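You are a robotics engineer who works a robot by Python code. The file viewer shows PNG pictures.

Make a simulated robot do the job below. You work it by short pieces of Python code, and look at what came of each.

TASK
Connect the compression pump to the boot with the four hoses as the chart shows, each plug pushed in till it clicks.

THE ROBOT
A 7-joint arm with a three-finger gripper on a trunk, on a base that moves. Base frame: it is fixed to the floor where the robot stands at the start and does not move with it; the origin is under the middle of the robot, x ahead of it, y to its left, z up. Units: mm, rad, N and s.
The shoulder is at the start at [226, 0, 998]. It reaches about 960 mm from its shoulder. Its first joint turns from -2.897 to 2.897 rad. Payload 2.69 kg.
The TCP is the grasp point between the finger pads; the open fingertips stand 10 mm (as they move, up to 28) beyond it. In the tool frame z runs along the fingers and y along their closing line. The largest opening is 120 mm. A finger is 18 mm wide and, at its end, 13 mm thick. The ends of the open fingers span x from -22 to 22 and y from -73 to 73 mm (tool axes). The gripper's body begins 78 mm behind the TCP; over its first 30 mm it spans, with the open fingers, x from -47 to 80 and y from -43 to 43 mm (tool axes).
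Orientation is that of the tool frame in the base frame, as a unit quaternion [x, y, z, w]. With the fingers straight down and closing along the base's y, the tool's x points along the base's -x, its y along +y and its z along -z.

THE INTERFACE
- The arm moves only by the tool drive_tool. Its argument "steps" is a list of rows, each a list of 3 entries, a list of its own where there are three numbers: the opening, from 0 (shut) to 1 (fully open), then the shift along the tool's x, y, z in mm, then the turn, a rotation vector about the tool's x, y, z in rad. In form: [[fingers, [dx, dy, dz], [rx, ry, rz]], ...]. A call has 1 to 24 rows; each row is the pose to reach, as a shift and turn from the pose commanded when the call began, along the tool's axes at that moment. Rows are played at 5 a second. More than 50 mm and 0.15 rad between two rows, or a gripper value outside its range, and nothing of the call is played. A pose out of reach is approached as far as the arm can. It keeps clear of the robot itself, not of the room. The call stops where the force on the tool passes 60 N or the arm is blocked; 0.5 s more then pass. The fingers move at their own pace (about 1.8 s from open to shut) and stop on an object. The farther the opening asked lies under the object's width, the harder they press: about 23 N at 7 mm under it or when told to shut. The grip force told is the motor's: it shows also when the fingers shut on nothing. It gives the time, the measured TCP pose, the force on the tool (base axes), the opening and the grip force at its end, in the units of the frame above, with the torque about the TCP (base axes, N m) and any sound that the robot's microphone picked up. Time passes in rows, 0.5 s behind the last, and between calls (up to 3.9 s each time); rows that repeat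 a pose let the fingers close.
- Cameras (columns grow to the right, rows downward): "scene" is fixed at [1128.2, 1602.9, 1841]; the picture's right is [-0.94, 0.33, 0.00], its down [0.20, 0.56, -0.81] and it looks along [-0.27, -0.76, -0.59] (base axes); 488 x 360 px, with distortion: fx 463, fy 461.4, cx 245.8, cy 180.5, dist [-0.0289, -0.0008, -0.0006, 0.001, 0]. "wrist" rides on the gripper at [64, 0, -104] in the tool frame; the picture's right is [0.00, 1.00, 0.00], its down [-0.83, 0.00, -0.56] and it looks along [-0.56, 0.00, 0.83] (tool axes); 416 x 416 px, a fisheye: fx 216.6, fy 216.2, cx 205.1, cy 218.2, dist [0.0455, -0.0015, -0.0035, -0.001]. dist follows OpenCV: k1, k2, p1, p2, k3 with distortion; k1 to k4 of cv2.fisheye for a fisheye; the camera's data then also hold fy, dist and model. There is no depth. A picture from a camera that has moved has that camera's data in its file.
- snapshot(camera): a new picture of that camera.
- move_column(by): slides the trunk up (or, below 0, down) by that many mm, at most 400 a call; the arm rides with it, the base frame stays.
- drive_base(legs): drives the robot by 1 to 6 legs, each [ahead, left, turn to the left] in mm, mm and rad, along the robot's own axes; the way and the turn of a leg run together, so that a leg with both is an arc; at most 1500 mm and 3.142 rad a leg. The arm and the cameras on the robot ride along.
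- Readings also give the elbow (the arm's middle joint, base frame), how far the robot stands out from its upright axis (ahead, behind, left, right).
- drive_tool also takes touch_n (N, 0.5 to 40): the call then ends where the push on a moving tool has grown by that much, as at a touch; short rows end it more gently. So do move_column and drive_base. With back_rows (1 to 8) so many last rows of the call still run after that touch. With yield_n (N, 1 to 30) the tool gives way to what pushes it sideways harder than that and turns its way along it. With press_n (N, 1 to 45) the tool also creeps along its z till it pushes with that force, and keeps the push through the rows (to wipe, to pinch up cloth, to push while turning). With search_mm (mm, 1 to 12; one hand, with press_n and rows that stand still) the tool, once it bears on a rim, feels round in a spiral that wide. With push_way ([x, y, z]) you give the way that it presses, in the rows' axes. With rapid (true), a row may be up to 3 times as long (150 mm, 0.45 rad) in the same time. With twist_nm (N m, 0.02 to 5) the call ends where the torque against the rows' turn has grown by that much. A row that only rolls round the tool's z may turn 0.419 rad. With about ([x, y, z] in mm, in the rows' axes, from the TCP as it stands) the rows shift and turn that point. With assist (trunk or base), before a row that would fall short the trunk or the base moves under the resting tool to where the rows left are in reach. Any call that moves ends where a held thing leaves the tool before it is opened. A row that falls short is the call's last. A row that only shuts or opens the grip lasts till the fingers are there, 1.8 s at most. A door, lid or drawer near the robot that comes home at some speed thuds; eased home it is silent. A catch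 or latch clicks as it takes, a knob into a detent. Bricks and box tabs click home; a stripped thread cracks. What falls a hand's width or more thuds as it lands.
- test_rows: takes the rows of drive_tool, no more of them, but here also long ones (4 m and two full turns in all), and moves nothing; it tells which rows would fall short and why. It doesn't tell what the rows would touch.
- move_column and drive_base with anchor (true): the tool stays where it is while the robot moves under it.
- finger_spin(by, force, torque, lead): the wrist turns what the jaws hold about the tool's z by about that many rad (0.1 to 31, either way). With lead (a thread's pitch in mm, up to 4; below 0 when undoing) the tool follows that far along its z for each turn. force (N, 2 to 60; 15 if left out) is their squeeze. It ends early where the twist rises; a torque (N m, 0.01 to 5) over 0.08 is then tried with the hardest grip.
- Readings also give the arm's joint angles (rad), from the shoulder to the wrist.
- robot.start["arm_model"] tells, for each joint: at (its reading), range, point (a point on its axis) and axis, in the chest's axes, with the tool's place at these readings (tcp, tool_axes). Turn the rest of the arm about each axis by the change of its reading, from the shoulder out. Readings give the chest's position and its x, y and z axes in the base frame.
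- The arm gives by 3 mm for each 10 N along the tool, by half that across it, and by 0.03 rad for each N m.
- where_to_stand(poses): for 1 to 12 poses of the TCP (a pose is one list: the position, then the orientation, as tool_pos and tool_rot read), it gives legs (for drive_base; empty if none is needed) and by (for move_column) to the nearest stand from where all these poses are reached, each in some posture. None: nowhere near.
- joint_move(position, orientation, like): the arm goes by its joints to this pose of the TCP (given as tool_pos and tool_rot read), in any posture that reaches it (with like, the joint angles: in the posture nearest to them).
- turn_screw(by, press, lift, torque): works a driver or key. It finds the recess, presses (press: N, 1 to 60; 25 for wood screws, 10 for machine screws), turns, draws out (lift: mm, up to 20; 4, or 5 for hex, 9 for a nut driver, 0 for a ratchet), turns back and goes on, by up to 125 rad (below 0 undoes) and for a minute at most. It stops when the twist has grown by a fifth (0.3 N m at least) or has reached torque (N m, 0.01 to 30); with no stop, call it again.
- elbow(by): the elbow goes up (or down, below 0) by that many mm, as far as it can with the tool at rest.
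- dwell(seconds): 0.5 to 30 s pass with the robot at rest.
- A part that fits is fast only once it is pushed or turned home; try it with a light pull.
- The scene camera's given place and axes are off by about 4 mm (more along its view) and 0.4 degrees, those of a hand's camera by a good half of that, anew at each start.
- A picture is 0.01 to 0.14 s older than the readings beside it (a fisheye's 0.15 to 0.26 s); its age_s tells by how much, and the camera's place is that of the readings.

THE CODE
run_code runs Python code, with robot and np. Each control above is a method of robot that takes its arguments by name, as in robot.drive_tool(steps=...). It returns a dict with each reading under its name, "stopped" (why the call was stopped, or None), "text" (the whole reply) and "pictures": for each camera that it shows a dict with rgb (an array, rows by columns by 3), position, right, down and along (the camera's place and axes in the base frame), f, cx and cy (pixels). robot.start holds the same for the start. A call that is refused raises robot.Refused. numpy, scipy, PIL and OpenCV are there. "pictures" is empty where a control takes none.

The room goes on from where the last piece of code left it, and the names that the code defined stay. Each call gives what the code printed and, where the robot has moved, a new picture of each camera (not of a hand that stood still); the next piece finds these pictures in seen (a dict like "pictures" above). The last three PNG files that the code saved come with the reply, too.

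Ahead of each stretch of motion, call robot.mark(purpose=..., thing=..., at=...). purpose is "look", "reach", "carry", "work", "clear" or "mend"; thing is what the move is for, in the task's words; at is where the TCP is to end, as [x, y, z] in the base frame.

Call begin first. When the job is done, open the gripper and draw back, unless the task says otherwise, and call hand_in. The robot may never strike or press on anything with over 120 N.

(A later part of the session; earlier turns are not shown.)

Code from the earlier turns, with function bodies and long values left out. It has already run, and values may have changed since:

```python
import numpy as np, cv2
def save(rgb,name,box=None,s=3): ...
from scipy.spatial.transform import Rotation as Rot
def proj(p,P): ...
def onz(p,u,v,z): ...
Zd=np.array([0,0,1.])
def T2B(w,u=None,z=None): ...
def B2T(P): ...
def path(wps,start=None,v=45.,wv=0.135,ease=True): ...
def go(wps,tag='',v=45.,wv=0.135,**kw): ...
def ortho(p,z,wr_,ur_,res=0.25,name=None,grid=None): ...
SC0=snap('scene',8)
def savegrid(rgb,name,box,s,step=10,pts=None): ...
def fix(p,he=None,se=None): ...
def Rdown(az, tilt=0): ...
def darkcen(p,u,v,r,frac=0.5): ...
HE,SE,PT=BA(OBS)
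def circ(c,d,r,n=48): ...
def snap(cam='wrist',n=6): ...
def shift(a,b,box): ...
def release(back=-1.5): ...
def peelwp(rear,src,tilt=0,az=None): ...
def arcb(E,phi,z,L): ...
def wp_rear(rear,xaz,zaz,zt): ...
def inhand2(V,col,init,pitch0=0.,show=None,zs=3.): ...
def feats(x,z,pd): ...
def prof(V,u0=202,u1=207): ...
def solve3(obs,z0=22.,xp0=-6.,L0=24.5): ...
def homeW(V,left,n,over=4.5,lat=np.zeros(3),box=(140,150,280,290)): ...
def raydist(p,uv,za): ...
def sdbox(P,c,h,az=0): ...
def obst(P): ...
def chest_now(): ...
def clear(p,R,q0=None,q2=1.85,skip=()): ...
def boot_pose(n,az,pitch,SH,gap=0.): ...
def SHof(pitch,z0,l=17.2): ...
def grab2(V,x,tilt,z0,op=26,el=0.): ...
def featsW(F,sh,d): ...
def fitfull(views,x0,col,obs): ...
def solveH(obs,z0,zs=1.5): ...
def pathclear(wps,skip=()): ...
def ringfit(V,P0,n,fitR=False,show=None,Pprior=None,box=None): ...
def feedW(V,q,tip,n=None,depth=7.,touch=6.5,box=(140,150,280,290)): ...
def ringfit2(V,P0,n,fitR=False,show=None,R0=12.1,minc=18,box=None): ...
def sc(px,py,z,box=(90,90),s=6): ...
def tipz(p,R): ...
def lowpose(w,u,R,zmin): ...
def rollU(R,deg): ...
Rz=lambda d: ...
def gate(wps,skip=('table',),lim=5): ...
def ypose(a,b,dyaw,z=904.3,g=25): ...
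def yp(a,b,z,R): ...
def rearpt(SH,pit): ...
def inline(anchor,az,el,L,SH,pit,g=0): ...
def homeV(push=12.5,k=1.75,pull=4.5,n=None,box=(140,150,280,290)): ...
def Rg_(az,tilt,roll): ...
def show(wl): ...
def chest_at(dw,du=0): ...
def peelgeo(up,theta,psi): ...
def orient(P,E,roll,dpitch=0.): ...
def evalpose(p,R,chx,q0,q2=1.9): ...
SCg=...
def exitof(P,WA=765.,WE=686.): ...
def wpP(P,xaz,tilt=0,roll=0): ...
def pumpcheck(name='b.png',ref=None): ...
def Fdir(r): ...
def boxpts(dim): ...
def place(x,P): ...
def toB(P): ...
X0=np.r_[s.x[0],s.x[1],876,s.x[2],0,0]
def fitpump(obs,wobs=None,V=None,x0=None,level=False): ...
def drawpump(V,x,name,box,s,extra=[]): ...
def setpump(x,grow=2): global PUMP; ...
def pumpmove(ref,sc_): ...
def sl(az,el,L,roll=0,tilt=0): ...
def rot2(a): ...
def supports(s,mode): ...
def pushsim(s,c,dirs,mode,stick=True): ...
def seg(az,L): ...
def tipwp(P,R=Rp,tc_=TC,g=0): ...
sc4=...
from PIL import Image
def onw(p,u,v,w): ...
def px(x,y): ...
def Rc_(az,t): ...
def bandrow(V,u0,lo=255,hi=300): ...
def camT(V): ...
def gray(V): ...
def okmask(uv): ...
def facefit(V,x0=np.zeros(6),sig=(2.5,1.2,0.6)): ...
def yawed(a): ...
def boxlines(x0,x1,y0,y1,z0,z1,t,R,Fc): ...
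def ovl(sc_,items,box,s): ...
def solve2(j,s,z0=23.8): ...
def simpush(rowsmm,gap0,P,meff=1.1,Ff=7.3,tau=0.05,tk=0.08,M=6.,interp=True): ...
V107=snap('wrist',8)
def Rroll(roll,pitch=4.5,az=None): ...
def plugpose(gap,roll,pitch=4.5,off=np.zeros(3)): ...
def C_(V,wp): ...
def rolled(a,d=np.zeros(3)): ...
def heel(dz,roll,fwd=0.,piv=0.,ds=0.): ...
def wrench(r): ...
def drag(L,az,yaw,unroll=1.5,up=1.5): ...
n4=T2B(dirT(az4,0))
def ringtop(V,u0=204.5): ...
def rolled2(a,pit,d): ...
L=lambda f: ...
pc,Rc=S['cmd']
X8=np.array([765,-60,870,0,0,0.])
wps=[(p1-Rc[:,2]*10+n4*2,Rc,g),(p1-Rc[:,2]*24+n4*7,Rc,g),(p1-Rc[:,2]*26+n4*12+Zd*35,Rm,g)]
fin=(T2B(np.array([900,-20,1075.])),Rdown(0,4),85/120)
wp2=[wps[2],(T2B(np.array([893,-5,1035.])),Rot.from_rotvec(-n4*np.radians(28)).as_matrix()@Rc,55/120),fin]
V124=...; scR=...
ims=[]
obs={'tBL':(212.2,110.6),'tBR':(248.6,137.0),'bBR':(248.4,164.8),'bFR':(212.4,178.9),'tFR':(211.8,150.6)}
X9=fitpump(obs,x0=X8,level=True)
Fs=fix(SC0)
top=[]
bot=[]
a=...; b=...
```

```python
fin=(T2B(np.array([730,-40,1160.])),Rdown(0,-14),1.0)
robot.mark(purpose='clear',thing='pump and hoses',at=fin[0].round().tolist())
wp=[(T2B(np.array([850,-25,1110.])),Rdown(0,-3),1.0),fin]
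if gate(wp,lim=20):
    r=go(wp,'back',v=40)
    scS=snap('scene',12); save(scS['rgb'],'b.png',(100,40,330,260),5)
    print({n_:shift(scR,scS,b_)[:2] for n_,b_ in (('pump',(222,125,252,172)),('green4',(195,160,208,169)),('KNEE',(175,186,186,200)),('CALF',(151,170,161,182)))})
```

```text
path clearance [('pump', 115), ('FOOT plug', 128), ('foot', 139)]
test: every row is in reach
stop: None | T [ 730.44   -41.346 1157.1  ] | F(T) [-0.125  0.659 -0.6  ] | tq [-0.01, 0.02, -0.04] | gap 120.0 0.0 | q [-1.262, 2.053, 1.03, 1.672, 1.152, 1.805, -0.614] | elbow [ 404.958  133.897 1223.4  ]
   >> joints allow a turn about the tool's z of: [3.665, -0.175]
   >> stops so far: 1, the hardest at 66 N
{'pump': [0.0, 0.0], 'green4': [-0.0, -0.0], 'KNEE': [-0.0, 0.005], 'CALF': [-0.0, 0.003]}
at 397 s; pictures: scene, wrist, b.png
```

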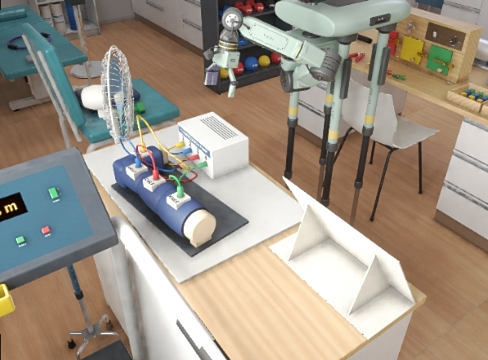

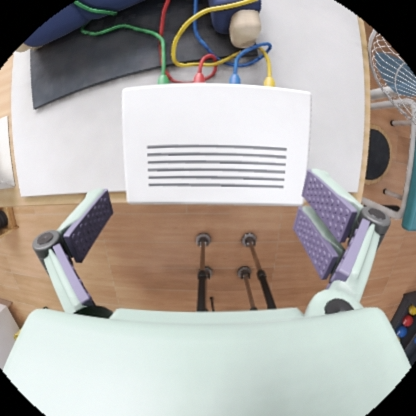

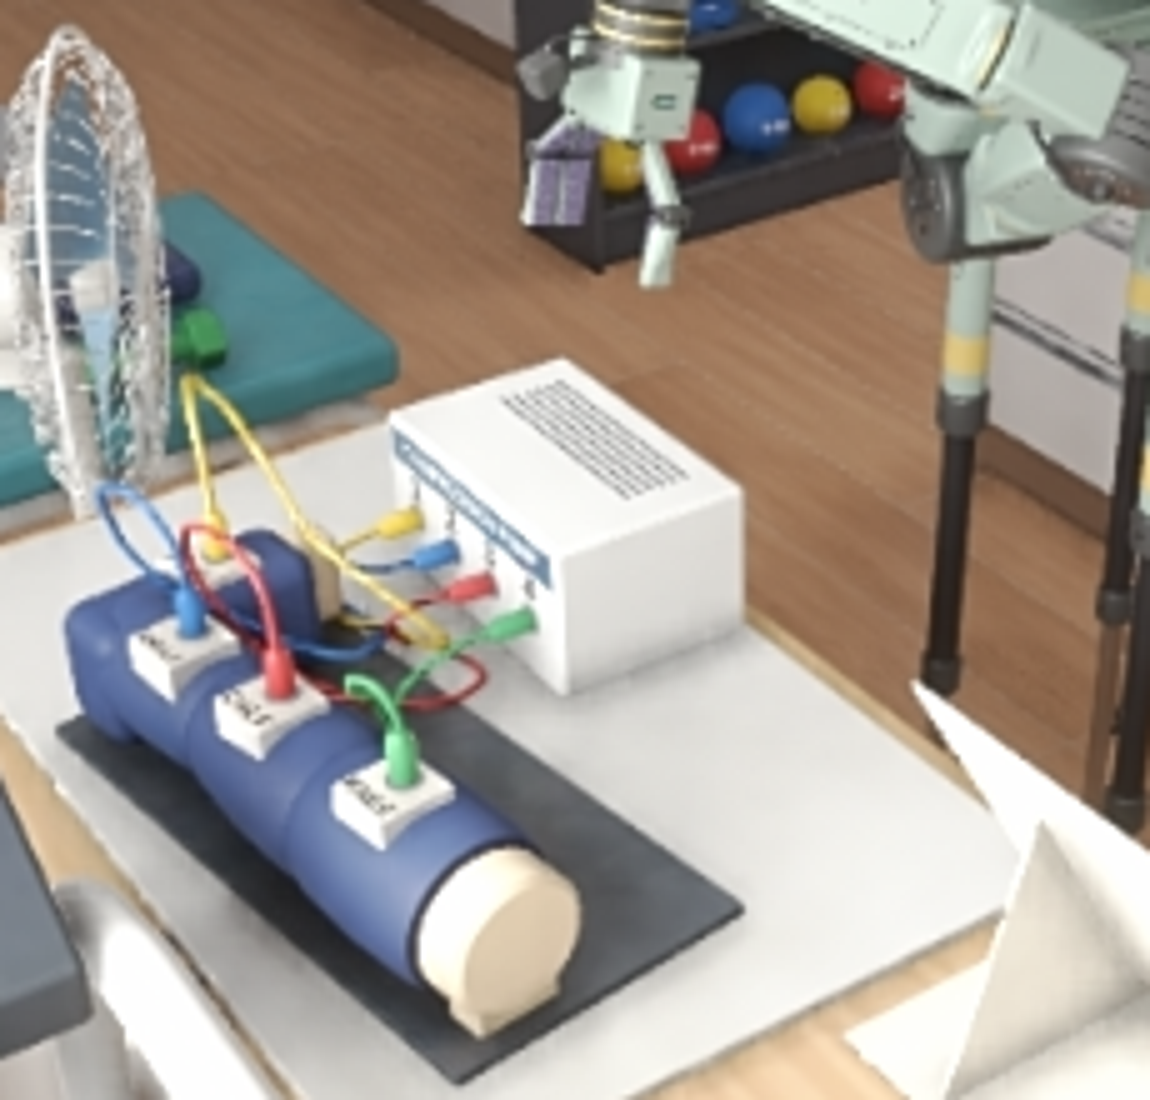

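Request:
hand_in()

```text
Handed in.
```

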